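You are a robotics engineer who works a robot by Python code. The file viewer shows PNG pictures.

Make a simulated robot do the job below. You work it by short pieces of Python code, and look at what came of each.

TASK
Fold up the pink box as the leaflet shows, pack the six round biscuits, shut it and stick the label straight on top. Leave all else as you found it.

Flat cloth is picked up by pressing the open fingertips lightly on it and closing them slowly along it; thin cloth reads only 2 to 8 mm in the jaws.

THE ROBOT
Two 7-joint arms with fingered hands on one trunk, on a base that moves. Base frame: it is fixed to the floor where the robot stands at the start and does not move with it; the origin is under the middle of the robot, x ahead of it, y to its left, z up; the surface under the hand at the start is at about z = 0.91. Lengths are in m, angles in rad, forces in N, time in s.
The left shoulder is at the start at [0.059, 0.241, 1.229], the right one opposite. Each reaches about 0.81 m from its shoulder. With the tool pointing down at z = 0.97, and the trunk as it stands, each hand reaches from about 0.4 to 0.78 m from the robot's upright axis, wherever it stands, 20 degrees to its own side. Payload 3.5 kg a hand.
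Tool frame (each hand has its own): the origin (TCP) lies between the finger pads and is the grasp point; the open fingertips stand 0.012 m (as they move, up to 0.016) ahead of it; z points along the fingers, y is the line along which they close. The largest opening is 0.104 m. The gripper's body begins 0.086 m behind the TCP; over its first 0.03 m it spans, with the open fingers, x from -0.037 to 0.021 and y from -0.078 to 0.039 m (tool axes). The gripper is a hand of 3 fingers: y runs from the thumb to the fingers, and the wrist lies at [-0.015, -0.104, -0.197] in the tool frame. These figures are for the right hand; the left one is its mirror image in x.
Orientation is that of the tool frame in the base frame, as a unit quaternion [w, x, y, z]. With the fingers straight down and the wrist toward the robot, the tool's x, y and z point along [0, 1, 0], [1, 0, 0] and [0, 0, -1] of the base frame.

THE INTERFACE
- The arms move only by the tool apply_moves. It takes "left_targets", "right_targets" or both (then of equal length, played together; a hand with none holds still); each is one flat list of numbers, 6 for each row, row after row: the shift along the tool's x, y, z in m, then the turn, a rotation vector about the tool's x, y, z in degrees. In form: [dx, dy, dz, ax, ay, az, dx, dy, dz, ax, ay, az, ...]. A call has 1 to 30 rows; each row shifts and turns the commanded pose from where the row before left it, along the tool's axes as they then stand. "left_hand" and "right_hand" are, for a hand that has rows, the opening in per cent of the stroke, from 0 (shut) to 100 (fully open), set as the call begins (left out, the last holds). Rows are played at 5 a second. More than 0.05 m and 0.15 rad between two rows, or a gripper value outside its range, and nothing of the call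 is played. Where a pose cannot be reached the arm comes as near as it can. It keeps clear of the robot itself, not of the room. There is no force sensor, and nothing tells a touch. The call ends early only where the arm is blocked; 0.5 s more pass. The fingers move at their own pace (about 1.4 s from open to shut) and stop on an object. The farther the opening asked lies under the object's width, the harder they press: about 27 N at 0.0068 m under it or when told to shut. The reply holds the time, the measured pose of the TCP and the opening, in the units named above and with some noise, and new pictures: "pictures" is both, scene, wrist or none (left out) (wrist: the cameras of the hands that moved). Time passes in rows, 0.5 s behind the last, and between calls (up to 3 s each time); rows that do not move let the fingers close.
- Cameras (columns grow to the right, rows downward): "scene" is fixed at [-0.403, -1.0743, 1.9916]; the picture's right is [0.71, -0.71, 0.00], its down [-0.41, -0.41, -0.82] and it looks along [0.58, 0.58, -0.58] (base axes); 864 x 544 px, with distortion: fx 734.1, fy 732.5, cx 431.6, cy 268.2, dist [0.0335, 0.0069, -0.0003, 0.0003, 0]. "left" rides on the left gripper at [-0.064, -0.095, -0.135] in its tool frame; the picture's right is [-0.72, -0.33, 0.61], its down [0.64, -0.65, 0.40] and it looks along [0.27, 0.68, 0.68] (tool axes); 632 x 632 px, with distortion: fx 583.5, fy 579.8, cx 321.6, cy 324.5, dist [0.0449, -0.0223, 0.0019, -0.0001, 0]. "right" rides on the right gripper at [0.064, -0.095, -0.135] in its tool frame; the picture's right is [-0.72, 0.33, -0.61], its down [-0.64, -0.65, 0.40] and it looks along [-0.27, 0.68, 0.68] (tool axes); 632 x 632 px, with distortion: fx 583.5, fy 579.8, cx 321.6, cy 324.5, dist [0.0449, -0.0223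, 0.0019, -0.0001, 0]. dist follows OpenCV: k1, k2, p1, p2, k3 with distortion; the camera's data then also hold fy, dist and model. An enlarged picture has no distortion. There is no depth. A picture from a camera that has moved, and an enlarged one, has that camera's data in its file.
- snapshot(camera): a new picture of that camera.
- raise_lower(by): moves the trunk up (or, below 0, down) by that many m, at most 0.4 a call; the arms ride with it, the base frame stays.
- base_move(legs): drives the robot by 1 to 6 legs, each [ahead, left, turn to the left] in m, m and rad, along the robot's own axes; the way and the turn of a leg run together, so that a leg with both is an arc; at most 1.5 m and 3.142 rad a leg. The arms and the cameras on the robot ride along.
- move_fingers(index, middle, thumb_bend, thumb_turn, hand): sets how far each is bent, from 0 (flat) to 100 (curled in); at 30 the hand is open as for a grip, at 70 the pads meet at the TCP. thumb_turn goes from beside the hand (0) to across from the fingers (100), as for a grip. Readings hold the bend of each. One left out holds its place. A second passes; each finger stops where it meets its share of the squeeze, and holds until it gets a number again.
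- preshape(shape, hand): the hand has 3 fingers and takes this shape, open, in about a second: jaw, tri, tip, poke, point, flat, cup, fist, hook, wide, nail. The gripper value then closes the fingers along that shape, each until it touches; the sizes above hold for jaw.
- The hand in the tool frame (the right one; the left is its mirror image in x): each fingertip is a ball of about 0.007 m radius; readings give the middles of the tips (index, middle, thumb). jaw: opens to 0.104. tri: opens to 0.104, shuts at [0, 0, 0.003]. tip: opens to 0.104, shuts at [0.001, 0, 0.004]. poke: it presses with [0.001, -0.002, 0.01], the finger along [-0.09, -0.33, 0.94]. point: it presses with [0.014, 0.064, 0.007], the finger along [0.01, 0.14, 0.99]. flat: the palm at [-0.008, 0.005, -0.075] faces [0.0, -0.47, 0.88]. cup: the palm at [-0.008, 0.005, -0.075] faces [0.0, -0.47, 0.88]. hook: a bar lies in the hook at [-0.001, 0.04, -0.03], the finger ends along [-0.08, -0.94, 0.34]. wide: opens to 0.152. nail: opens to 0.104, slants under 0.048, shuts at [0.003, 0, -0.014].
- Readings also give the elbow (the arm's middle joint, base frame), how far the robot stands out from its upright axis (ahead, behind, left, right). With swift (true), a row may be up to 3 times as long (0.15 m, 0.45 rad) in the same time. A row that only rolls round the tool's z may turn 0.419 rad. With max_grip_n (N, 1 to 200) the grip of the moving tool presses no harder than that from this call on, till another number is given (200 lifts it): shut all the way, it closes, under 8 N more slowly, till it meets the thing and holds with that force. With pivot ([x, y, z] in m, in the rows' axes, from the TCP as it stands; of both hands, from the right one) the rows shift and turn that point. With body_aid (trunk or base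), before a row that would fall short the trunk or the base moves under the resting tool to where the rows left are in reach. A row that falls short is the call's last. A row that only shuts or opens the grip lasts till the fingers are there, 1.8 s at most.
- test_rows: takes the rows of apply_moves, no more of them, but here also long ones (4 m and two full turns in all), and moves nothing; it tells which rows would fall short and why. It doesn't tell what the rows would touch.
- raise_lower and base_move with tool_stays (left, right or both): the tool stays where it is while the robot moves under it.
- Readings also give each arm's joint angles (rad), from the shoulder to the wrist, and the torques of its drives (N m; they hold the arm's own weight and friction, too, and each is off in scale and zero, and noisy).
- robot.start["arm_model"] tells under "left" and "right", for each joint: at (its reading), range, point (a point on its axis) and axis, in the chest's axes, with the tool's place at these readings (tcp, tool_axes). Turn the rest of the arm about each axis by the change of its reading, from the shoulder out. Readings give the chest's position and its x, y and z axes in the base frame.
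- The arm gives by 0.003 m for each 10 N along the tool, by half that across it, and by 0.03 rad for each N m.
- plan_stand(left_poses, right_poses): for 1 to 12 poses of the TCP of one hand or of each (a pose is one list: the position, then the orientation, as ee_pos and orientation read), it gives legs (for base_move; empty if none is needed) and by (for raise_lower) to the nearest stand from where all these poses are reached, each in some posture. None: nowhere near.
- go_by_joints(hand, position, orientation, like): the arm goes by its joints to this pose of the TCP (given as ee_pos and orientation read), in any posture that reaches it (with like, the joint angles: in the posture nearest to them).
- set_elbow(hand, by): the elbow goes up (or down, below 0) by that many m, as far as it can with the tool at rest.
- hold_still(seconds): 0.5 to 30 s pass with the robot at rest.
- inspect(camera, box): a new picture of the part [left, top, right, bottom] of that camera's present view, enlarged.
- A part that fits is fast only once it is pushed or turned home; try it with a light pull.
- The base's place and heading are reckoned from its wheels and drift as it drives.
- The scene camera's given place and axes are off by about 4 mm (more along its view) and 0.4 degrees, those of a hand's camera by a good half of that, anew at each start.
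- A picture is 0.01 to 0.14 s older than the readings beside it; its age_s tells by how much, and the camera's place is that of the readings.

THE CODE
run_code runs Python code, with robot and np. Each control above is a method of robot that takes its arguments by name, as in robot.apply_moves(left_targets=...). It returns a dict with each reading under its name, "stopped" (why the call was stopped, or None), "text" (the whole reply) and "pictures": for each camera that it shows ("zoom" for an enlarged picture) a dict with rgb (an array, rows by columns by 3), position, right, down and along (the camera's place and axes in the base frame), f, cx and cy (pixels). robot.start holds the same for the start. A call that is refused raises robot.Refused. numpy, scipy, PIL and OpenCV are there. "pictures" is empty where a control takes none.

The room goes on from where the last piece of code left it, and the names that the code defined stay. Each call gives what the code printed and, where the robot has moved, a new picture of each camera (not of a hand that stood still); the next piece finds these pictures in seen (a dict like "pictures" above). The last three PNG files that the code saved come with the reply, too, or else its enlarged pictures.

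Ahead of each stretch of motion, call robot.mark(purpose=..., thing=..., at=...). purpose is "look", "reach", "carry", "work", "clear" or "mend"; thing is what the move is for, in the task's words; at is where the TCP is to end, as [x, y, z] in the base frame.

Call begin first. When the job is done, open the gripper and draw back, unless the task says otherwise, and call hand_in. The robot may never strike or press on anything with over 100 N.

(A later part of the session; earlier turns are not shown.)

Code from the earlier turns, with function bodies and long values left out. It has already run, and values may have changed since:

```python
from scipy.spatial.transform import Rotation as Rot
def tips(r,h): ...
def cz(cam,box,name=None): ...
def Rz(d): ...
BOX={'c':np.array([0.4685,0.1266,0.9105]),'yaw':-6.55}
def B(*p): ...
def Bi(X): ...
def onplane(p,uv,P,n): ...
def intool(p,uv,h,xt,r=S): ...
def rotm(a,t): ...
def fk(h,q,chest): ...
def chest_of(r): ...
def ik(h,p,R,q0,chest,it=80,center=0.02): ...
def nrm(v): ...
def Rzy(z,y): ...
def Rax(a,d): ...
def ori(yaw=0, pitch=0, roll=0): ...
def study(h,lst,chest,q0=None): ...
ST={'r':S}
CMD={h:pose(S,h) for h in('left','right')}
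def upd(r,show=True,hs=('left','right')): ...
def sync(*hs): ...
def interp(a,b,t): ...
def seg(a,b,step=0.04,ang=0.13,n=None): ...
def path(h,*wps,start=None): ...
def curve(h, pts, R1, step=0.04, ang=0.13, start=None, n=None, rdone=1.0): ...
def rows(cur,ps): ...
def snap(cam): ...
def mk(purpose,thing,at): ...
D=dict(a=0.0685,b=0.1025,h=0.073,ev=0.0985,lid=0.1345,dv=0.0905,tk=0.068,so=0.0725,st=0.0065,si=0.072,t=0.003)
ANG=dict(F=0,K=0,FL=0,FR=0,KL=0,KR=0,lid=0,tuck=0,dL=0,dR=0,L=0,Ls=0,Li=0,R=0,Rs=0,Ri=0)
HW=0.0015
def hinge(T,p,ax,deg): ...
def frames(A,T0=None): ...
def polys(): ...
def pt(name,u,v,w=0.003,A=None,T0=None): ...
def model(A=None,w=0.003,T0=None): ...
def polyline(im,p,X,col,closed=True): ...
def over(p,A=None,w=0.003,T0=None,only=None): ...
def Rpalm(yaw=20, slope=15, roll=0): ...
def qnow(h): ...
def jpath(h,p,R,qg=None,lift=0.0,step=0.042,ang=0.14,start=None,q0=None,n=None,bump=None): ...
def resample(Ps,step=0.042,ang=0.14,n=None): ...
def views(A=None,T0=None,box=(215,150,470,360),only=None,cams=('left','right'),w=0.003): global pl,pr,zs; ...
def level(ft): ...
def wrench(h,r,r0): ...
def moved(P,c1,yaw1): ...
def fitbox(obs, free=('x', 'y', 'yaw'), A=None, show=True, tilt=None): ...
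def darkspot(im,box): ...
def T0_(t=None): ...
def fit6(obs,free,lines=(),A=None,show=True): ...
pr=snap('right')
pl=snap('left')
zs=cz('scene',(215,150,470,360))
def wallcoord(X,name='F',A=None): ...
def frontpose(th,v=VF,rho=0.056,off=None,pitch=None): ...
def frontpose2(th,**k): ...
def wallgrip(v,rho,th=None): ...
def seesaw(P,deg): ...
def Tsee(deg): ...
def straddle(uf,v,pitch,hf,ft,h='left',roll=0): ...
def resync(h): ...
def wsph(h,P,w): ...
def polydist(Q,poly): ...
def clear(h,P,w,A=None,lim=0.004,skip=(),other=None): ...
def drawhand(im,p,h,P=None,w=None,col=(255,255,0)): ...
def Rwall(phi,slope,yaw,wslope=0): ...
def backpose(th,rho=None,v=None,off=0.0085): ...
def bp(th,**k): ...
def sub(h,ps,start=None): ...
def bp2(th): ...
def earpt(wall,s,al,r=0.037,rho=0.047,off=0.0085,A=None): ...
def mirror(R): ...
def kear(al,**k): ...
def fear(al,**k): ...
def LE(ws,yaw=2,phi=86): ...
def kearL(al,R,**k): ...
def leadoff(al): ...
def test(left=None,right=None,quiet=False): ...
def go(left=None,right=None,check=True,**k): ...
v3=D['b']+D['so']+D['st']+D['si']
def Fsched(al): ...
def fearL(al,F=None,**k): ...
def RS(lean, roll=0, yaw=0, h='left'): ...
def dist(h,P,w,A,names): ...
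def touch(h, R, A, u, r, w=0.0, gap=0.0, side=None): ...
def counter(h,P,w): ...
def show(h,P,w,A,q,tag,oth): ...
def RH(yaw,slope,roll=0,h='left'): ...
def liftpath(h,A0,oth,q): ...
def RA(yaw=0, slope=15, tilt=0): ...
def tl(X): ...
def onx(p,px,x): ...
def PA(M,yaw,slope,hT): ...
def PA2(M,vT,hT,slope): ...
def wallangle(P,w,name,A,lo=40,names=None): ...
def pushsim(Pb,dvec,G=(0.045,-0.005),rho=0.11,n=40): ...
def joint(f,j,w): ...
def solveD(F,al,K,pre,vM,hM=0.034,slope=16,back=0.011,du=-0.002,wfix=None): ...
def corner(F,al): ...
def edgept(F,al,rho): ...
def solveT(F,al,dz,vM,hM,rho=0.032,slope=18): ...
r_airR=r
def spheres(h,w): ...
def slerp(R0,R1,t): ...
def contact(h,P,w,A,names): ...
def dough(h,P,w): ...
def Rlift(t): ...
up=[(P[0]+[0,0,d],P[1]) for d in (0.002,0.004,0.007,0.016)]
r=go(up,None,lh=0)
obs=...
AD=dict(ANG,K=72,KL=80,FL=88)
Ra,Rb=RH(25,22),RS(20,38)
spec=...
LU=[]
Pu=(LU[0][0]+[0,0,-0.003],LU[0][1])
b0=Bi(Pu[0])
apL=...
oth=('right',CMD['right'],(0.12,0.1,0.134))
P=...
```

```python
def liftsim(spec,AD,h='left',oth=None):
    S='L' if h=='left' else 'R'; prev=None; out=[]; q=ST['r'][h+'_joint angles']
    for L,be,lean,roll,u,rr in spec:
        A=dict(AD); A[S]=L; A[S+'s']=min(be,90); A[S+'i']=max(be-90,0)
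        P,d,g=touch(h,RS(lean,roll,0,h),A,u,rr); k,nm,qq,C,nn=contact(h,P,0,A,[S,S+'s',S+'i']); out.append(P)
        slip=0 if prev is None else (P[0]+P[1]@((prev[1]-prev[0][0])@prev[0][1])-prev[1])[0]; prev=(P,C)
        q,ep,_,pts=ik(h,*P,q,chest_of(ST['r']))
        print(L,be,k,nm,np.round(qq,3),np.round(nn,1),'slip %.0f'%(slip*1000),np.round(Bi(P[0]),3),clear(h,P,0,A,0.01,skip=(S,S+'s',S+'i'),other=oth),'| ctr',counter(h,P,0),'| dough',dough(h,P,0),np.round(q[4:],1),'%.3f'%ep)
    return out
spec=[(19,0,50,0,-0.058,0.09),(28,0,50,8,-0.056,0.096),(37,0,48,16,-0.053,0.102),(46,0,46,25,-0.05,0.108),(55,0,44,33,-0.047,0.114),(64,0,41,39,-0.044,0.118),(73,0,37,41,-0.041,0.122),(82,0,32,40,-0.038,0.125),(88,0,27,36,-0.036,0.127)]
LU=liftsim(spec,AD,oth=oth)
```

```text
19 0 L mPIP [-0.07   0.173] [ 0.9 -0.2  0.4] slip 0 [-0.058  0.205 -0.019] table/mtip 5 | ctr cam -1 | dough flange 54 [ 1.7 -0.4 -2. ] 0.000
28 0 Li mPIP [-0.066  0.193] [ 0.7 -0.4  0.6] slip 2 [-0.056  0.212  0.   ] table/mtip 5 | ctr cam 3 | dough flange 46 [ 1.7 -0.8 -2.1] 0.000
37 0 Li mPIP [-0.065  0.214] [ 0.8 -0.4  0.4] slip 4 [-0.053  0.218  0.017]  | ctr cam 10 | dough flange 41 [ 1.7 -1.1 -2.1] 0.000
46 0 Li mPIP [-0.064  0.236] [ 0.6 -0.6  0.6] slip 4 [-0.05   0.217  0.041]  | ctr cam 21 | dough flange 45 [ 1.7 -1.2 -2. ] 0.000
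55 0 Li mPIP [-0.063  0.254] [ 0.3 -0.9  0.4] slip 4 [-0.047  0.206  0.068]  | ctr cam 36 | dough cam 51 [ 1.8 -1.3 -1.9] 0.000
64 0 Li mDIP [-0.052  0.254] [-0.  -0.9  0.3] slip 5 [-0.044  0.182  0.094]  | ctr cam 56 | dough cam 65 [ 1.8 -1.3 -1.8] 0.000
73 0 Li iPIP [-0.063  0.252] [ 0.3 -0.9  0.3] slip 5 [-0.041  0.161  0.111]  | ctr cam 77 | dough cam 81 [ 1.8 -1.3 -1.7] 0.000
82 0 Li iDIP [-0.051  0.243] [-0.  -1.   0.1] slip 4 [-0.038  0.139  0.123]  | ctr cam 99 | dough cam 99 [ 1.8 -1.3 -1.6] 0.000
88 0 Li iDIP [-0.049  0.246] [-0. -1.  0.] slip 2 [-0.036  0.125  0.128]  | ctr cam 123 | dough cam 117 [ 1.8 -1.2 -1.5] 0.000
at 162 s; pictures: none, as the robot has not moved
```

```python
rng=np.random.default_rng(0); res=[]
A=dict(AD,L=20); Rc=CMD['left'][1]; nP=nrm(pt('Li',0,0.2,0.01,A=A)-pt('Li',0,0.2,0,A=A))
def angd(a,b): return np.degrees(Rot.from_matrix(a.T@b).magnitude())
for it in range(700):
    lean,roll,yaw=rng.uniform(20,80),rng.uniform(-40,40),rng.uniform(-100,10); rr=rng.uniform(0.07,0.13); u=rng.uniform(-0.06,-0.03)
    R=RS(lean,roll,yaw); P,d,g=touch('left',R,A,u,rr)
    if g[0]>0.002: continue
    c=float(counter('left',P,0).split()[1]); 
    if c<12 or clear('left',P,0,A,0.007,skip=('L','Ls','Li')) or float(dough('left',P,0).split()[1])<20: continue
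    k,nm,qq,C,nn=contact('left',P,0,A,['L','Ls','Li']); an=np.degrees(np.arccos(nn@nP))
    res.append((round(angd(Rc,R)+angd(R,Rb)),round(an),round(lean),round(roll),round(yaw),round(u,3),round(rr,3),nm,np.round(qq,3).tolist(),c,np.round(Bi(P[0]),3).tolist()))
for x in sorted([x for x in res if x[1]<=48])[:12]: print(x)
print(angd(Rc,Ra)+angd(Ra,Rb))
```

```text
(129, 42, 41, -37, 8, -0.059, 0.075, 'mPIP', [-0.07, 0.14], 69.0, [-0.059, 0.184, -0.004])
(130, 26, 55, -27, 10, -0.05, 0.113, 'mDIP', [-0.066, 0.189], 33.0, [-0.05, 0.22, 0.01])
(130, 32, 60, -24, 4, -0.057, 0.092, 'mDIP', [-0.07, 0.167], 33.0, [-0.057, 0.2, 0.003])
(152, 17, 69, -33, 0, -0.054, 0.116, 'mDIP', [-0.066, 0.193], 38.0, [-0.054, 0.22, 0.019])
(166, 8, 78, -34, -14, -0.056, 0.099, 'mDIP', [-0.07, 0.166], 17.0, [-0.056, 0.203, 0.013])
(169, 0, 79, -35, 1, -0.058, 0.087, 'mDIP', [-0.068, 0.167], 18.0, [-0.058, 0.191, 0.013])
(188, 35, 62, 29, -63, -0.06, 0.092, 'mMCP', [-0.07, 0.161], 37.0, [-0.06, 0.216, -0.044])
(197, 28, 75, 18, -60, -0.06, 0.1, 'mMCP', [-0.07, 0.144], 31.0, [-0.06, 0.223, -0.036])
298.10505094465384
at 162 s; pictures: none, as the robot has not moved
```

```python
spec=[(19,0,58,-26,-0.052,0.108),(28,0,57,-20,-0.048,0.11),(37,0,55,-10,-0.044,0.113),(46,0,52,3,-0.04,0.116),(55,0,47,16,-0.036,0.119),(64,0,41,26,-0.032,0.122),(73,0,35,32,-0.03,0.124),(82,0,29,33,-0.028,0.126),(88,0,24,30,-0.027,0.127)]
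LU=liftsim(spec,AD,oth=oth)
AU=dict(AD,K=89,KL=90,FL=90)
spec2=[(90,0,20,22,-0.026,0.128),(90,12,18,12,-0.025,0.129),(90,27,16,4,-0.024,0.129),(90,45,14,0,-0.023,0.129),(90,62,12,0,-0.022,0.129),(90,78,10,0,-0.021,0.129),(90,92,8,0,-0.02,0.129)]
LR=liftsim(spec2,AU,oth=oth)
Pu=(LU[0][0]+[0,0,-0.002],LU[0][1]); b0=Bi(Pu[0])
apL=curve('left',[B(0.012,-0.015,0.14),B(-0.03,0.06,0.15),B(-0.13,0.19,0.12),B(-0.125,b0[1],b0[2]),Pu[0]],Pu[1],step=0.03,rdone=0.85)
for i,P in enumerate(apL): print(i,np.round(Bi(P[0]),3),clear('left',P,0,ANG,0.012,other=oth),'| ctr',counter('left',P,0),dough('left',P,0))
print(test(sub('left',apL+LU),None,True)[:80])
```

```text
19 0 L mPIP [-0.07   0.175] [ 0.3 -0.5  0.8] slip 0 [-0.052  0.217  0.002] table/mtip 2 | ctr tIP 34 | dough cam 75 [ 0.3 -0.4 -0.8] 0.000
28 0 Li mPIP [-0.066  0.183] [ 0.8 -0.3  0.5] slip 5 [-0.048  0.221  0.012] table/itip 6 | ctr ttip 32 | dough cam 68 [ 0.5 -0.3 -0.9] 0.000
37 0 Li mPIP [-0.065  0.201] [ 0.4 -0.6  0.7] slip 5 [-0.044  0.228  0.023] table/itip 10 | ctr ttip 31 | dough cam 57 [ 0.9 -0.1 -1.1] 0.000
46 0 Li mPIP [-0.064  0.228] [ 0.7 -0.6  0.5] slip 6 [-0.04   0.228  0.041]  | ctr ttip 41 | dough cam 51 [ 0.2  0.2 -0.2] 0.000
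55 0 Li mPIP [-0.063  0.253] [ 0.1 -0.8  0.6] slip 8 [-0.036  0.219  0.065]  | ctr cam 60 | dough cam 53 [0.1 0.4 0.2] 0.000
64 0 Li mPIP [-0.048  0.257] [ 0.1 -0.9 -0.3] slip 9 [-0.032  0.194  0.092]  | ctr cam 82 | dough cam 69 [-0.   0.5  0.5] 0.000
73 0 Li iPIP [-0.059  0.254] [-0.  -1.  -0.1] slip 5 [-0.03   0.166  0.112]  | ctr cam 101 | dough cam 88 [-0.1  0.6  0.7] 0.000
82 0 Li iDIP [-0.047  0.254] [-0.  -1.   0.1] slip 4 [-0.028  0.142  0.123]  | ctr cam 122 | dough cam 109 [-0.3  0.6  1. ] 0.000
88 0 Li iDIP [-0.045  0.257] [-0. -1.  0.] slip 2 [-0.027  0.127  0.128]  | ctr cam 143 | dough cam 129 [-0.5  0.7  1.3] 0.000
90 0 Li mDIP [-0.024  0.257] [-0.2 -0.9 -0.3] slip 0 [-0.026  0.125  0.129]  | ctr cam 171 | dough cam 154 [ 1.8 -1.1 -1.3] 0.000
90 12 Li mDIP [-0.018  0.254] [-0.  -1.  -0.2] slip 2 [-0.025  0.112  0.134]  | ctr ttip 189 | dough cam 191 [ 1.7 -1.2 -1.1] 0.000
90 27 Li mDIP [-0.016  0.254] [-0.  -0.8 -0.6] slip 1 [-0.024  0.093  0.133]  | ctr ttip 202 | dough cam 222 [ 1.6 -1.2 -0.9] 0.000
90 45 Li itip [-0.028  0.233] [-0.  -0.7 -0.7] slip 1 [-0.023  0.075  0.126]  | ctr ttip 214 | dough cam 239 [ 1.5 -1.2 -0.8] 0.000
90 62 Li itip [-0.027  0.235] [-0.  -0.5 -0.9] slip 1 [-0.022  0.06   0.115]  | ctr ttip 221 | dough cam 241 [ 1.5 -1.2 -0.8] 0.000
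90 78 Li itip [-0.026  0.237] [-0.  -0.2 -1. ] slip 1 [-0.021  0.05   0.1  ]  | ctr ttip 223 | dough cam 238 [ 1.5 -1.1 -0.8] 0.000
90 92 Li itip [-0.025  0.239] [ 0.  0. -1.] slip 1 [-0.02   0.046  0.086]  | ctr tIP 220 | dough cam 232 [ 1.5 -1.1 -0.8] 0.000
0 [ 0.013 -0.017  0.055]  | ctr cam 237 cam 260
1 [ 0.008 -0.008  0.081]  | ctr cam 249 cam 268
2 [-0.003  0.009  0.101]  | ctr cam 254 cam 268
3 [-0.016  0.03   0.114]  | ctr ttip 247 cam 262
4 [-0.031  0.054  0.119]  | ctr ttip 228 cam 251
5 [-0.046  0.078  0.118]  | ctr ttip 207 cam 236
6 [-0.061  0.102  0.112]  | ctr ttip 185 ttip 219
7 [-0.074  0.125  0.103]  | ctr ttip 160 ttip 194
8 [-0.086  0.148  0.089]  | ctr ttip 135 ttip 168
9 [-0.094  0.169  0.072]  | ctr ttip 108 ttip 144
10 [-0.098  0.188  0.052]  | ctr ttip 81 ttip 121
11 [-0.095  0.204  0.029]  | ctr ttip 55 tIP 102
12 [-0.079  0.214  0.008]  | ctr ttip 38 tIP 89
13 [-0.052  0.217 -0.   ] L/mPIP 3; Ls/mPIP 6; Li/mPIP 7; table/mtip 1 | ctr tIP 33 cam 74
every row is in reach
left fingertips at the last pose, as now bent (base frame)
at 162 s; pictures: scene
```

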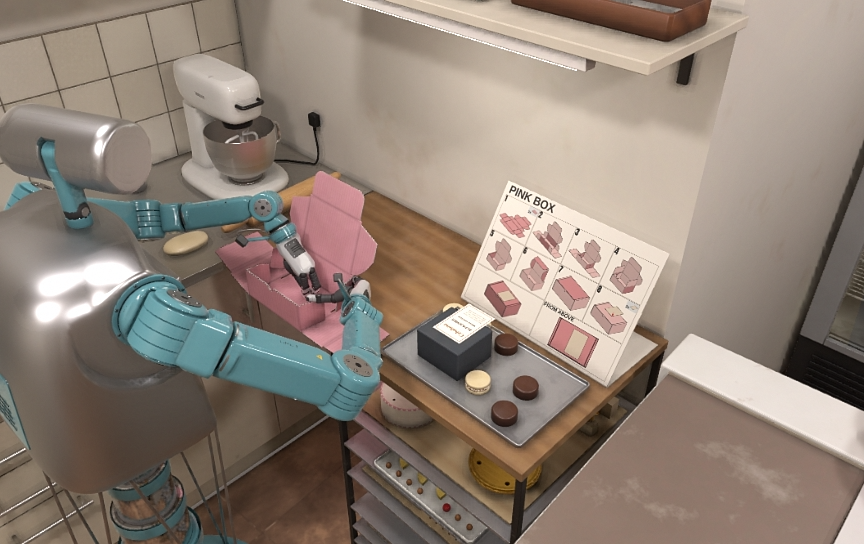

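```python
spec=[(19,0,58,-26,-0.058,0.108),(28,0,57,-20,-0.054,0.108),(37,0,55,-10,-0.049,0.106),(46,0,53,3,-0.045,0.104),(55,0,50,16,-0.041,0.104),(64,0,46,26,-0.038,0.109),(73,0,42,32,-0.036,0.117),(82,0,38,33,-0.034,0.124),(88,0,35,30,-0.033,0.127)]
LU=liftsim(spec,AD,oth=oth)
Pu=(LU[0][0]+[0,0,-0.002],LU[0][1]); b0=Bi(Pu[0])
apL=curve('left',[B(0.012,-0.015,0.14),B(-0.03,0.06,0.15),B(-0.135,0.19,0.12),B(-0.13,b0[1],b0[2]),Pu[0]],Pu[1],step=0.03,rdone=0.85)
for i,P in enumerate(apL):
    c=clear('left',P,0,ANG,0.01,other=oth)
    if c: print(i,c)
P=CMD['right']; dn=(P[0]+[0,0,-0.002],P[1])
mk('reach','pink box: under the left side wall',Pu[0])
r=go(apL,[dn],lh=0)
print(r['right_fingertips'],r['right_bend'],r['right_shape'],wrench('right',r,r_airR))
views(ANG)
```

```text
19 0 L mPIP [-0.07   0.175] [ 0.8 -0.3  0.4] slip 0 [-0.058  0.215  0.006] table/mtip 9 | ctr tIP 37 | dough cam 82 [ 0.3 -0.5 -0.8] 0.000
28 0 Li mPIP [-0.066  0.184] [ 0.8 -0.3  0.5] slip 5 [-0.054  0.217  0.016]  | ctr ttip 38 | dough cam 76 [ 0.4 -0.3 -0.8] 0.000
37 0 Li mPIP [-0.065  0.194] [ 0.8 -0.4  0.4] slip 6 [-0.049  0.22   0.022]  | ctr ttip 37 | dough cam 65 [ 0.7 -0.1 -0.9] 0.000
46 0 Li mPIP [-0.065  0.211] [ 0.4 -0.7  0.6] slip 5 [-0.045  0.218  0.034]  | ctr cam 38 | dough cam 56 [ 0.4  0.2 -0.4] 0.000
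55 0 Li mPIP [-0.064  0.231] [ 0.  -0.8  0.6] slip 6 [-0.041  0.208  0.054]  | ctr cam 42 | dough cam 54 [ 0.3  0.4 -0.1] 0.000
64 0 Li mPIP [-0.058  0.251] [-0.  -0.9  0.4] slip 6 [-0.038  0.192  0.079]  | ctr cam 57 | dough cam 63 [0.2 0.5 0.1] 0.000
73 0 Li mPIP [-0.048  0.257] [ 0.1 -1.  -0.1] slip 5 [-0.036  0.167  0.104]  | ctr cam 79 | dough cam 83 [0.1 0.5 0.4] 0.000
82 0 Li iPIP [-0.06   0.254] [-0.  -1.   0.1] slip 4 [-0.034  0.144  0.121]  | ctr cam 102 | dough cam 105 [-0.1  0.5  0.6] 0.000
88 0 Li iDIP [-0.054  0.254] [-0. -1.  0.] slip 2 [-0.033  0.128  0.128]  | ctr cam 122 | dough cam 124 [-0.3  0.4  0.9] 0.000
13 L/mPIP 3; Ls/mDIP 5; Li/mDIP 6; table/mtip 8
left p [0.3178 0.3498 0.9139] dev mm [-1.   2.2 -0.3] deg [ 0.1  0.4 -0.1] w 0.0002 q [ 0.38  1.32 -1.01  2.14  0.24 -0.44 -0.74] tq [5.54, 7.08, 4.78, 3.46, -0.29, 0.36, 0.09]
right p [0.4174 0.046  0.9649] dev mm [0.6 0.7 1.2] deg [-0.3 -0.4  0. ] w 0.1273 q [ 0.92  0.57 -1.3   1.44  1.74 -0.24  0.74] tq [15.03, 0.88, 4.29, 2.85, 0.12, 0.38, -0.11]
[[0.0072, 0.0679, -0.0012], [-0.0108, 0.0474, 0.0033], [-0.0019, -0.0747, -0.0071]] [23.0, 38.0, 0.0, 100.0] fingers [ 2.7008  2.1542 -0.0379]
at 166 s; pictures: scene, left, a.png, b.png
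```

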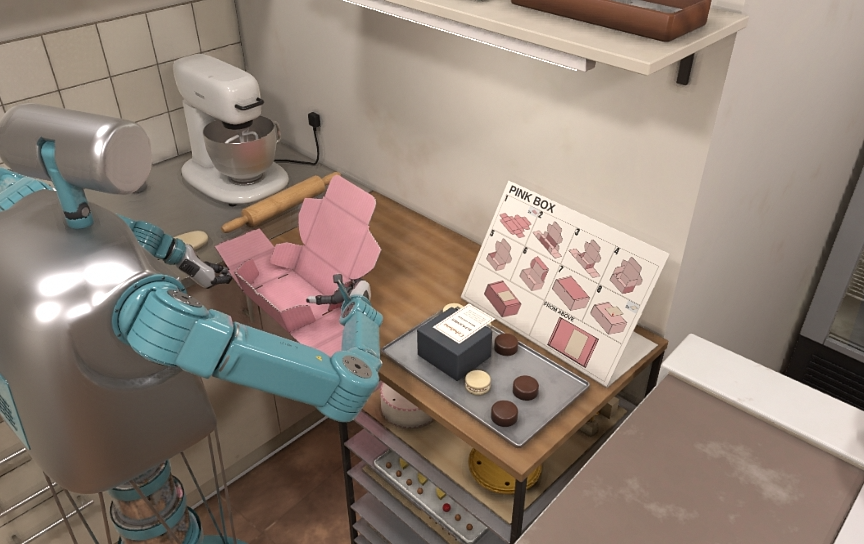

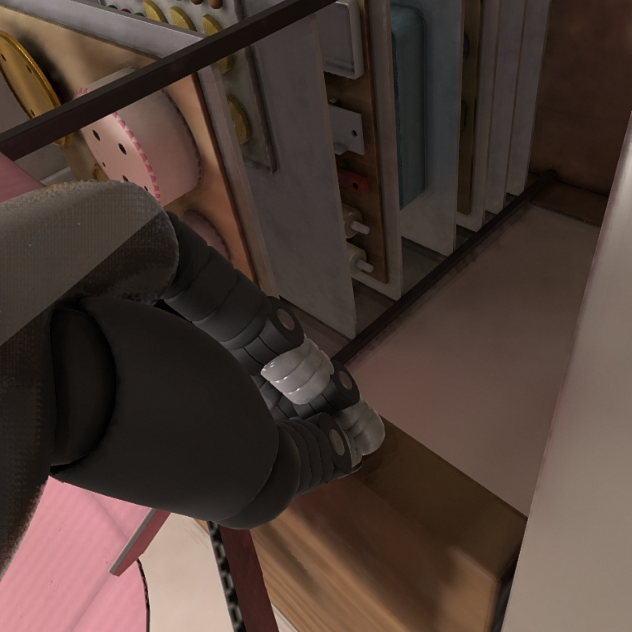

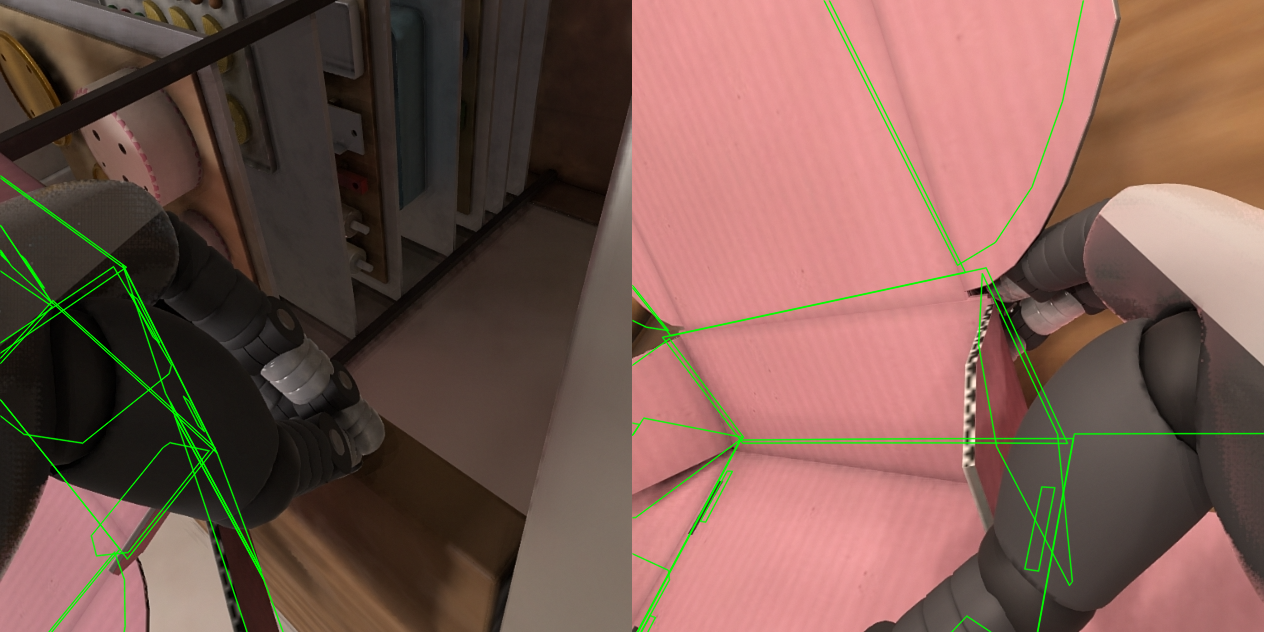

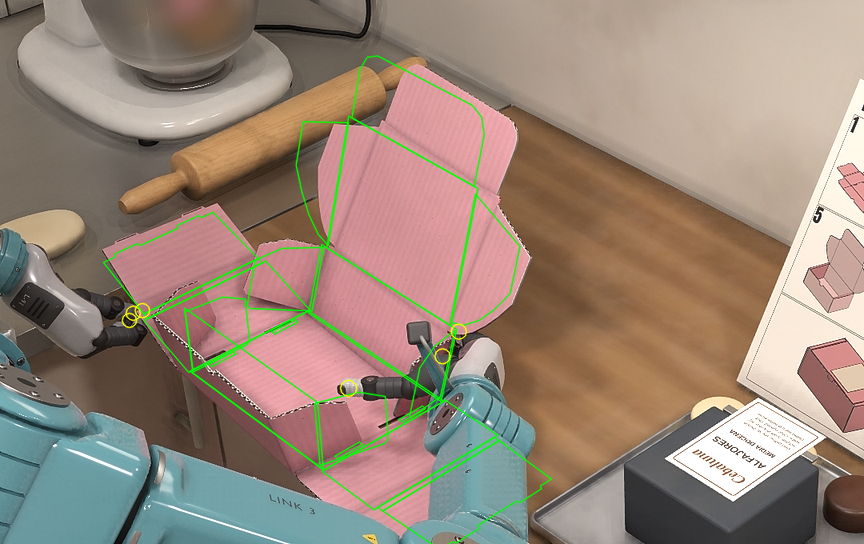

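```python
ANG.update(F=77,K=60,L=26,KL=70,FL=72,FR=70)
obs=[(pr,'K',(.1415,-.1,.003),(358,295)),(pr,'base',(.05,.0965,.003),(89,483)),(pr,'base',(.0225,.0965,.003),(59,533)),(pr,'base',(.0685,.1,.003),(101,451)),(pr,'KR',(.123,-.164,.003),(332,465)),
     (zs,'dR',(.247,-.1555,.003),(530,256)),(zs,'dL',(.247,.1555,.003),(334,125)),(zs,'Li',(-.063,v3,.003),(104,250)),(zs,'Li',(.063,v3,.003),(219,204)),(zs,'F',(-.1415,.1,.0015),(158,311)),(zs,'F',(-.1415,-.1,.0015),(271,417)),
     (zs,'R',(-.0703,-.1025,.003),(297,474)),(zs,'KL',(.123,.164,.003),(258,245)),(zs,'KL',(.0755,.164,.003),(245,288)),(zs,'FL',(-.123,.164,.003),(199,283)),(zs,'FR',(-.123,-.164,.003),(345,403))]
ANG.update(fit6(obs,['x','y','yaw','K','L','F','FR','FL','KL','KR']))
views(ANG)
print(np.round(Bi(tips(ST['r'],'right')),4),np.round(Bi(tips(ST['r'],'left')),4))
```

```text
c [0.363  0.1389 0.9097] yaw -4.70 {'pit': 0.0, 'rol': 0.0} {'K': 59.2, 'L': 24.3, 'F': 79.6, 'FR': 71.3, 'FL': 61.1, 'KL': 59.6, 'KR': 65.6} res mm [1.1 1.5 1.1 2.3 0.  2.3 0.6 1.  1.3 3.  0.9 2.7 1.9 1.8 1.  3.4]
[[ 0.1288 -0.0765  0.0487]
 [ 0.1055 -0.0816  0.0347]
 [-0.0093 -0.1066  0.0706]] [[-0.0634  0.2093 -0.0019]
 [-0.0521  0.2005  0.0092]
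 [-0.0594  0.2065  0.0062]]
at 166 s; pictures: a.png, b.png
```

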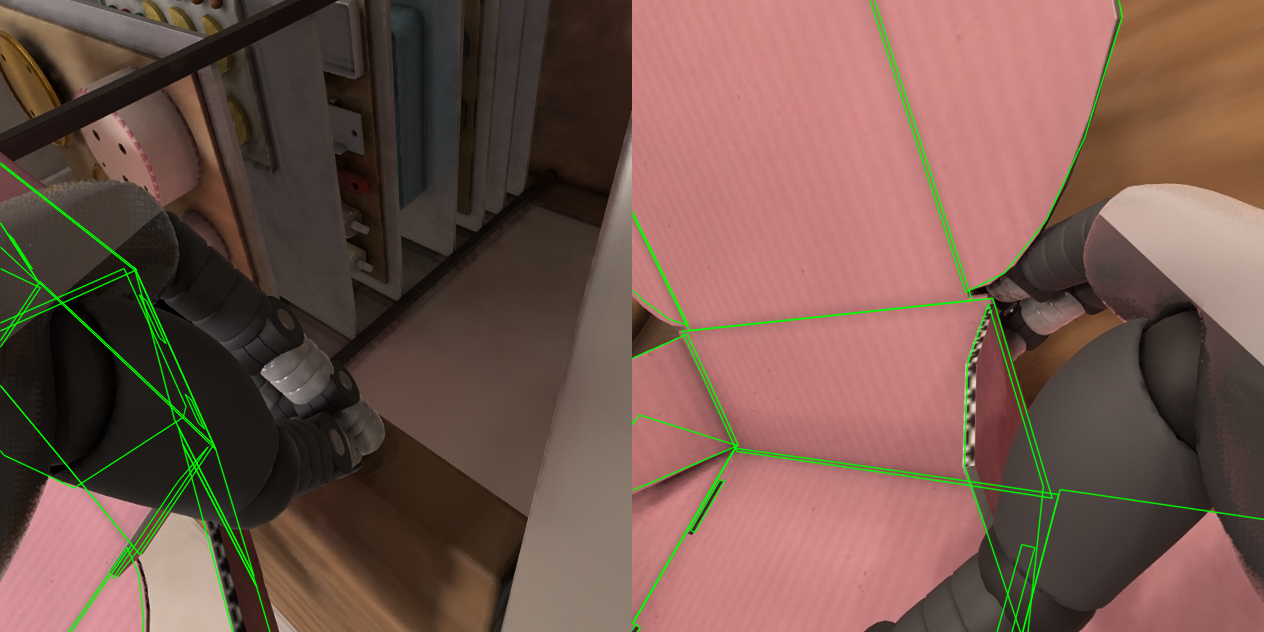

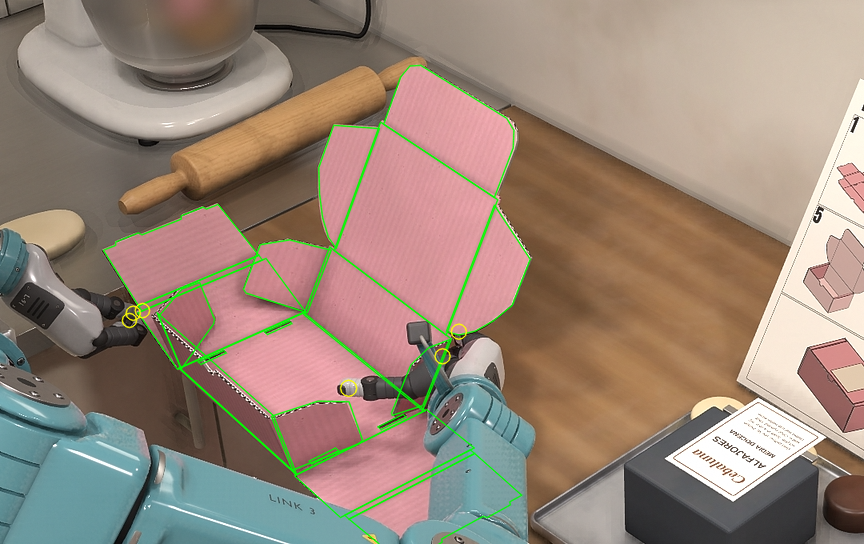

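```python
def lidpinch(K,rr=0.099,v=-0.077,yaw=0):
    A=dict(ANG,K=K,lid=0); c=pt('lid',D['a']+rr,v,HW,A=A); k=np.radians(K)
    R=Rz(BOX['yaw'])@Rzy([0,1,0],[np.sin(k),0,-np.cos(k)]); return (c-R@[0,0,0.003],R)
G=lidpinch(55); oth=('left',CMD['left'],0)
P0=CMD['right']; mid=(P0[0]+[0.004,-0.004,0.012],slerp(P0[1],G[1],0.45))
rp=[interp(P0,mid,0.5),mid]+curve('right',[mid[0]+[0.02,-0.004,0.012],G[0]],G[1],step=0.014,start=mid)
for i,P in enumerate(rp):
    w=np.interp(i,[2,6],[0.125,0.075]); K=max(52,wallangle(P,w,'K',dict(ANG,lid=0),45,['K','lid','dR']) if i<3 else 52)
    print(i,np.round(Bi(P[0]),3),'T',np.round(Bi(P[0]+P[1]@joint('t',4,w)),3),K,clear('right',P,w,dict(ANG,K=K,lid=0),0.008),'||',clear('right',P,0.125,dict(ANG,K=K,lid=0),0.004),'||',clear('right',P,0.06,dict(ANG,K=K,lid=0),0.004))
for K in (55,70,90): print(K,clear('right',lidpinch(K),0.002,dict(ANG,K=K,lid=0,KR=70),0.01,other=oth))
study('right',[(str(K),*lidpinch(K)) for K in (55,70,90)],chest_of(ST['r']),ST['r']['right_joint angles'])
print(test(None,sub('right',rp+[lidpinch(K) for K in (62,70,80,90)]),True)[:200])
```

```text
0 [ 0.063 -0.091  0.06 ] T [-0.003 -0.103  0.082] 52.5 K/iDIP 7; dR/iPIP -0 || dR/iPIP -0 || K/mtip -8; lid/iDIP -2; KR/iDIP -8; dR/iDIP -2
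1 [ 0.066 -0.093  0.066] T [ 0.001 -0.102  0.094] 52 dR/iPIP 3 || dR/iPIP 3 || K/mtip -8; lid/iDIP -1; KR/mtip -8; dR/iDIP -1
2 [ 0.077 -0.093  0.072] T [ 0.014 -0.101  0.102] 105.0 dR/tMP -6 || dR/tMP -6 || lid/ttip -5; dR/tIP -10
3 [ 0.089 -0.091  0.076] T [ 0.032 -0.094  0.105] 52 dR/iPIP 2 ||  || K/mtip 0; lid/itip -3; KR/tIP 4; dR/itip -2
4 [ 0.101 -0.088  0.079] T [ 0.051 -0.087  0.107] 52 dR/iPIP 3 ||  || dR/iPIP 3
5 [ 0.113 -0.084  0.081] T [ 0.07  -0.082  0.108] 52 dR/iMCP 8 ||  || 
6 [ 0.125 -0.08   0.083] T [ 0.088 -0.077  0.109] 52  ||  || 
55 K/mtip 8; lid/mtip -1; dR/ttip 4
70 K/mtip 9; lid/itip -1; dR/ttip 4
90 K/mtip 9; lid/itip -0; dR/ttip 4
55             err 0.000 0.00 margin 0.83 q [ 0.88  0.43 -1.1   1.27  1.63 -0.31  1.3 ] elb [ 0.15 -0.3   1.09] wr [ 0.37 -0.14  1.04]
70             err 0.000 0.00 margin 0.83 q [ 0.71  0.43 -0.95  1.4   1.54 -0.21  1.05] elb [ 0.12 -0.3   1.06] wr [ 0.34 -0.14  1.03]
90             err 0.000 0.00 margin 0.59 q [ 0.37  0.19 -0.47  1.46  1.71 -0.41  0.18] elb [ 0.05 -0.24  1.  ] wr [ 0.3  -0.13  1.  ]
every row is in reach
right fingertips at the last pose, as now bent (base frame): [[0.49, 0.049, 1.018], [0.473, 0.055, 1.0], [0.35, 0.054, 1.009]]
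at 166 s; pictures: scene
```

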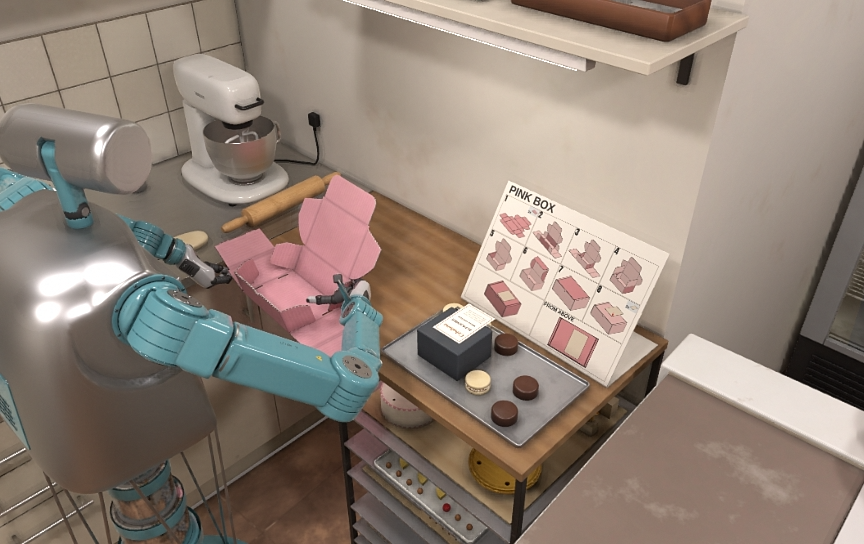

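```python
mk('reach','pink box: lid corner above the back wall',G[0])
go(None,rp[:4],show=False)
r=go(None,rp[4:],rh=45)
print(r['right_fingertips'],r['right_bend'],r['right_shape'])
ANG.update(K=53,lid=1)
views(ANG)
```

```text
right p [0.4808 0.0497 0.9926] dev mm [-0.5  0.8  0.3] deg [ 0.  -0.1 -0.1] w 0.0736 q [ 0.99  0.47 -1.31  1.28  1.8  -0.19  1.26] tq [16.92, 0.65, 3.82, 2.31, -0.01, 0.36, -0.12]
[[0.0059, 0.0415, 0.004], [-0.0105, 0.0424, 0.0033], [-0.0005, -0.0482, 0.0027]] [43.0, 43.0, 40.0, 99.0] wide
at 168 s; pictures: scene, right, a.png, b.png
```

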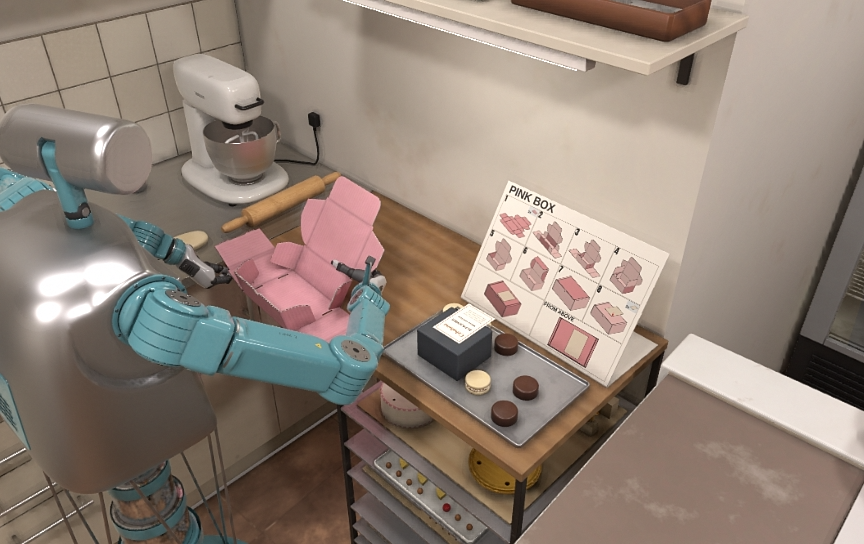

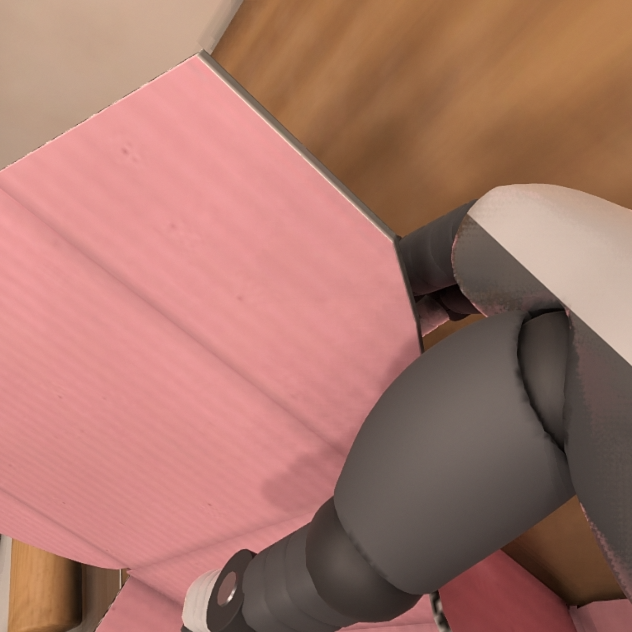

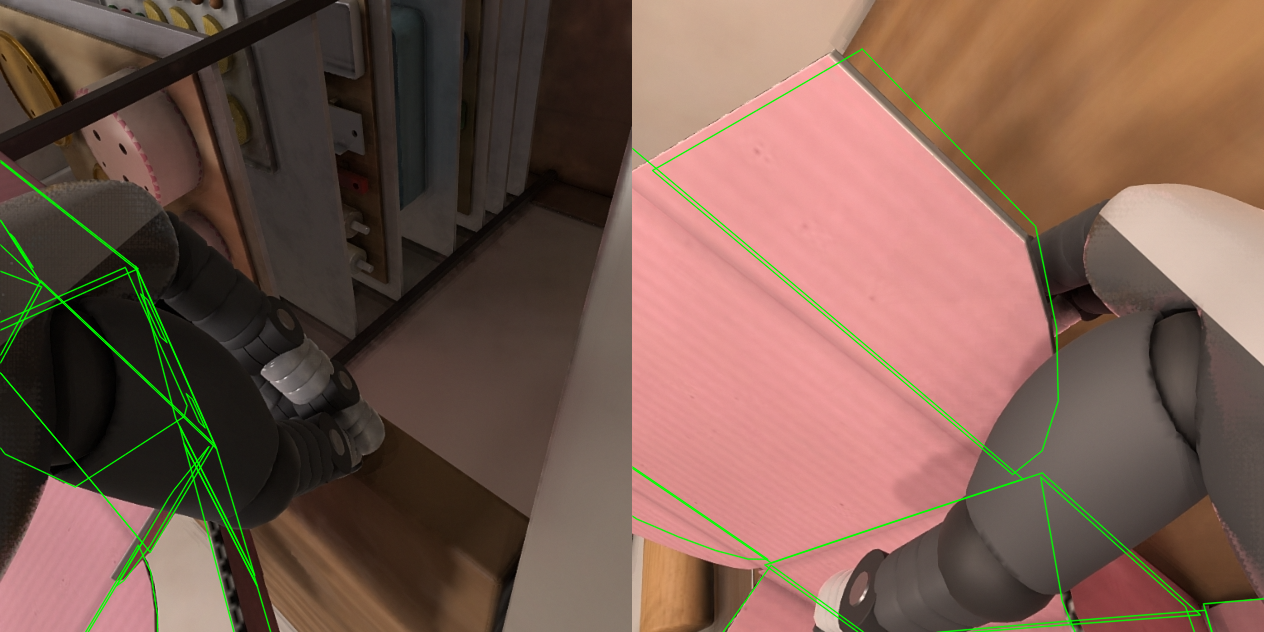

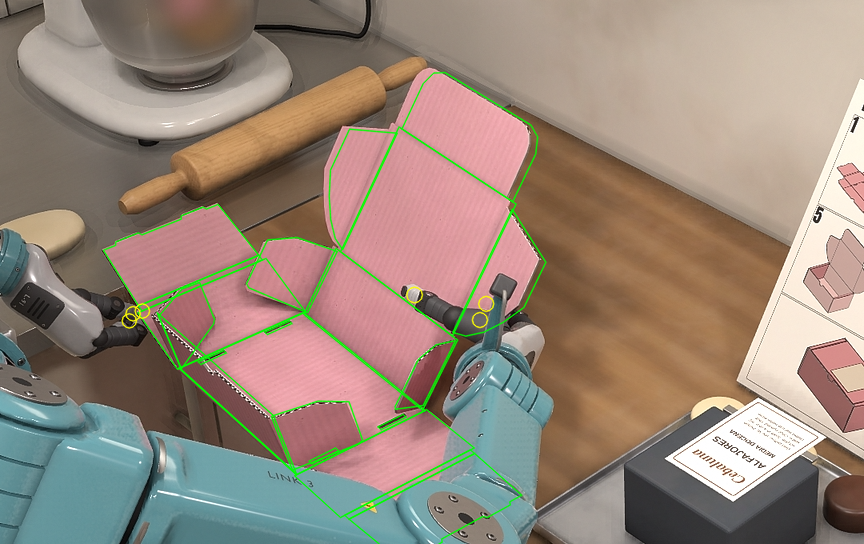

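```python
mk('work','pink box: pinch the lid',G[0])
r=go(None,[G],rh=0,max_grip_n=22)
print(r['right_fingertips'],r['right_bend'],r['right_grip_width'])
ANG.update(K=55,lid=0)
views(ANG)
```

```text
right p [0.4809 0.0498 0.9922] dev mm [-0.4  0.9 -0.1] deg [-0.  -0.1 -0. ] w 0.0001 q [ 0.99  0.47 -1.31  1.28  1.8  -0.19  1.26] tq [17.56, 0.65, 4.15, 2.55, 0.02, 0.41, -0.08]
[[0.0079, 0.0023, 0.0038], [-0.0114, 0.0031, 0.0042], [0.0015, -0.0112, 0.0023]] [70.0, 71.0, 68.0, 100.0] 0.0001
at 172 s; pictures: scene, right, a.png, b.png
```

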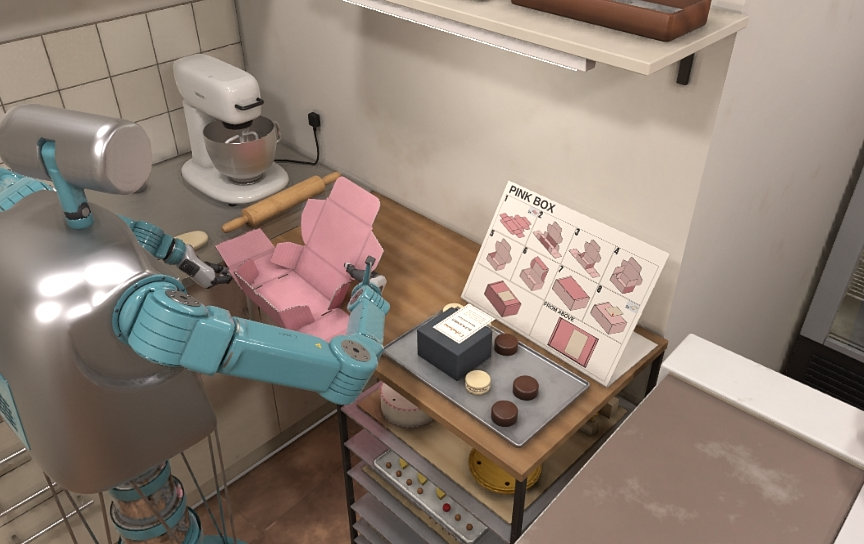

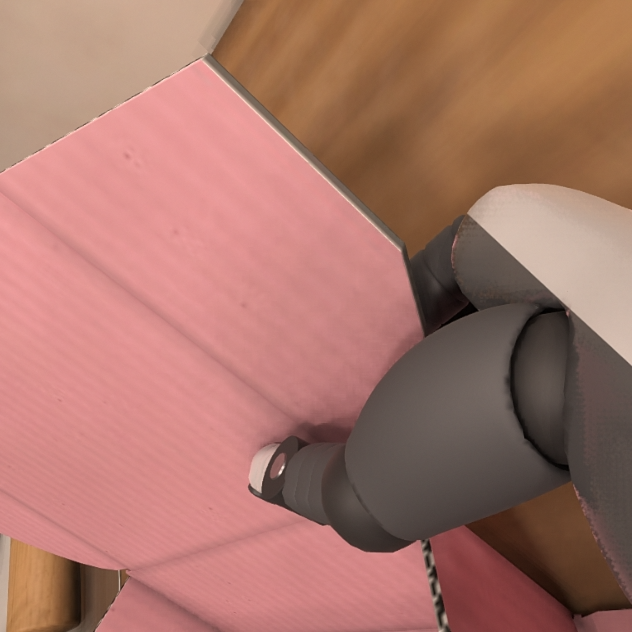

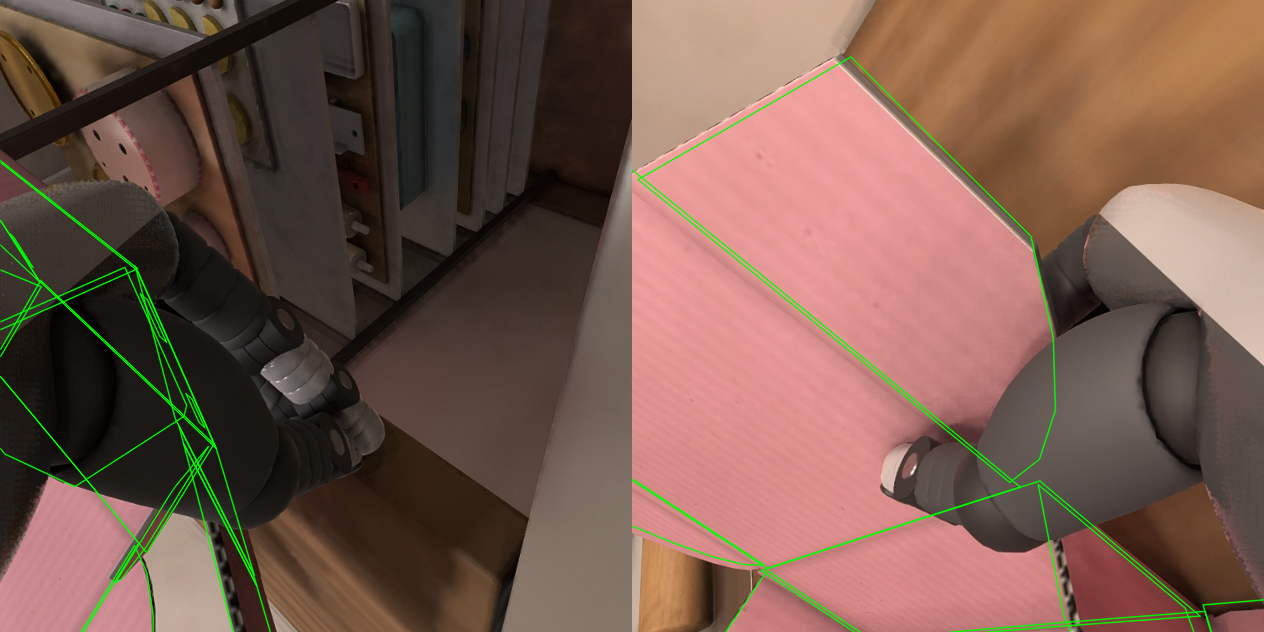

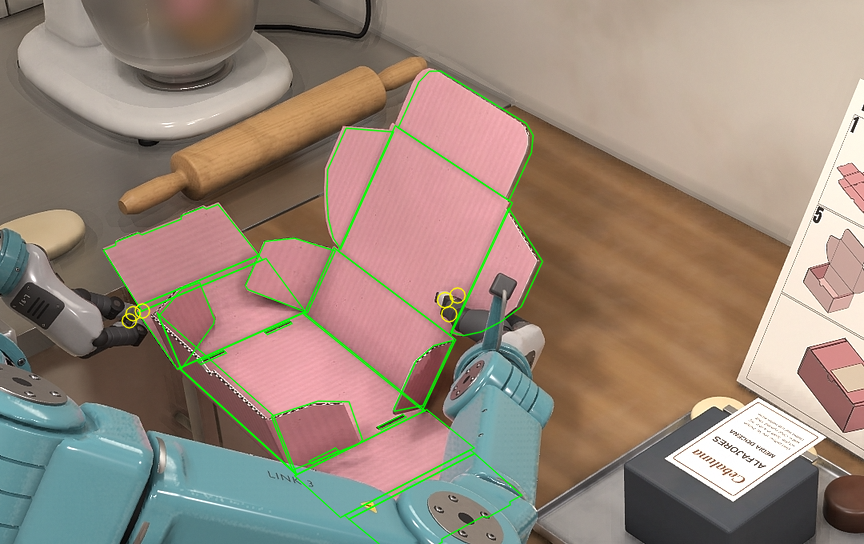

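```python
def abouthinge(P,dK):
    o=B(D['a'],0,HW); ax=Rz(BOX['yaw'])@np.array([0,-1,0]); Rr=Rax(ax,dK); return (o+Rr@(P[0]-o),Rr@P[1])
K0=56.0
AD=dict(ANG,K=70,KL=80,FL=80,F=70,lid=0)
spec=[(28,0,57,-20,-0.054,0.108),(37,0,55,-10,-0.049,0.106),(46,0,53,3,-0.044,0.104),(55,0,50,16,-0.038,0.104),(64,0,46,26,-0.033,0.109),(73,0,42,32,-0.028,0.117),(82,0,38,33,-0.024,0.124),(87,0,35,30,-0.022,0.127)]
LU=liftsim(spec,AD)
Ks=[56,56,56,58,63,70,78,84,89]
RU=[]
for K in Ks:
    P=abouthinge(G,K-K0); RU.append((P[0]+[0,0,-0.001*(K-56)/33],P[1]))
print(np.round(Bi(RU[-1][0]),4),clear('right',RU[-1],0.002,dict(ANG,K=89,lid=0),0.01,other=('left',LU[-1],0)),clear('left',LU[-1],0,dict(ANG,K=89,lid=0,L=87,FL=88,KL=88),0.02))
print(test(sub('left',LU),None,True)[:60])
```

```text
28 0 Li mPIP [-0.066  0.184] [ 0.8 -0.4  0.5] slip 0 [-0.054  0.217  0.016] table/itip 9 | ctr ttip 29 | dough cam 57 [ 0.6 -0.2 -1. ] 0.000
37 0 Li mPIP [-0.065  0.194] [ 0.8 -0.4  0.4] slip 7 [-0.049  0.22   0.022] table/itip 10 | ctr ttip 29 | dough cam 46 [ 0.5  0.1 -0.6] 0.000
46 0 Li mPIP [-0.065  0.212] [ 0.3 -0.7  0.6] slip 7 [-0.044  0.219  0.034]  | ctr ttip 36 | dough cam 36 [ 0.1  0.3 -0.1] 0.000
55 0 Li mPIP [-0.064  0.236] [ 0.4 -0.8  0.5] slip 8 [-0.038  0.209  0.054]  | ctr cam 41 | dough cam 33 [0.1 0.5 0.1] 0.000
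64 0 Li mPIP [-0.053  0.251] [-0.1 -0.9  0.4] slip 8 [-0.033  0.192  0.079]  | ctr cam 57 | dough cam 43 [0.  0.6 0.3] 0.000
73 0 Li mPIP [-0.041  0.257] [-0.1 -1.  -0.1] slip 6 [-0.028  0.167  0.104]  | ctr cam 79 | dough cam 65 [-0.   0.7  0.5] 0.000
82 0 Li iPIP [-0.05   0.254] [-0.1 -1.   0.1] slip 4 [-0.024  0.144  0.121]  | ctr cam 102 | dough cam 88 [-0.2  0.6  0.7] 0.000
87 0 Li iPIP [-0.047  0.257] [-0.1 -1.  -0.1] slip 2 [-0.022  0.131  0.127]  | ctr cam 121 | dough cam 107 [-0.4  0.6  0.9] 0.000
[ 0.072  -0.08    0.0994] K/mtip 8; lid/ttip -1; dR/ttip 3 Li/iPIP 0
every row is in reach
left fingertips at the last pose, as n
at 172 s; pictures: scene
```

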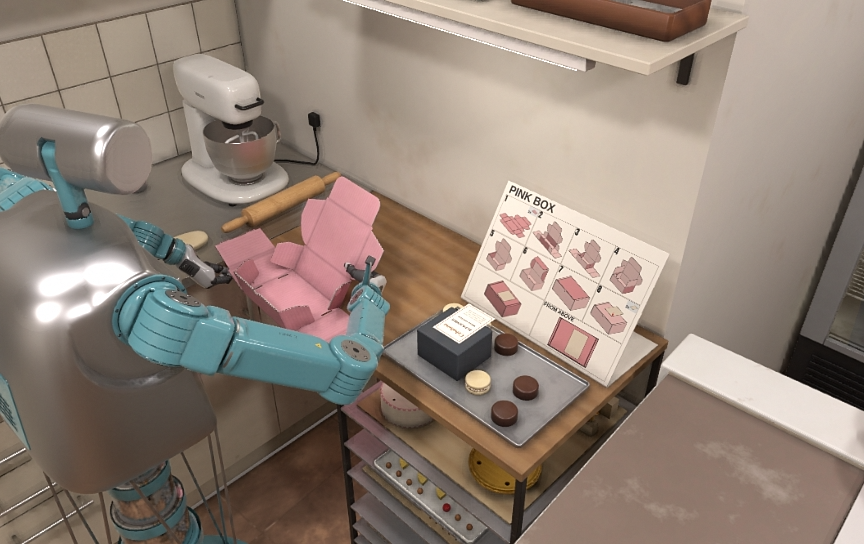

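```python
print(ANG); print(BOX)
print(len(LU),len(RU))
import inspect as _i
views(ANG)
```

```text
{'F': np.float64(79.56349734832843), 'K': 55, 'FL': np.float64(61.135066438153544), 'FR': np.float64(71.30443653720071), 'KL': np.float64(59.602275939287594), 'KR': np.float64(65.59025646566626), 'lid': 0, 'tuck': 0, 'dL': 0, 'dR': 0, 'L': np.float64(24.285264295952658), 'Ls': 0, 'Li': 0, 'R': 0, 'Rs': 0, 'Ri': 0}
{'c': array([0.363 , 0.1389, 0.9097]), 'yaw': np.float64(-4.7031996917351595)}
8 9
at 172 s; pictures: a.png, b.png
```

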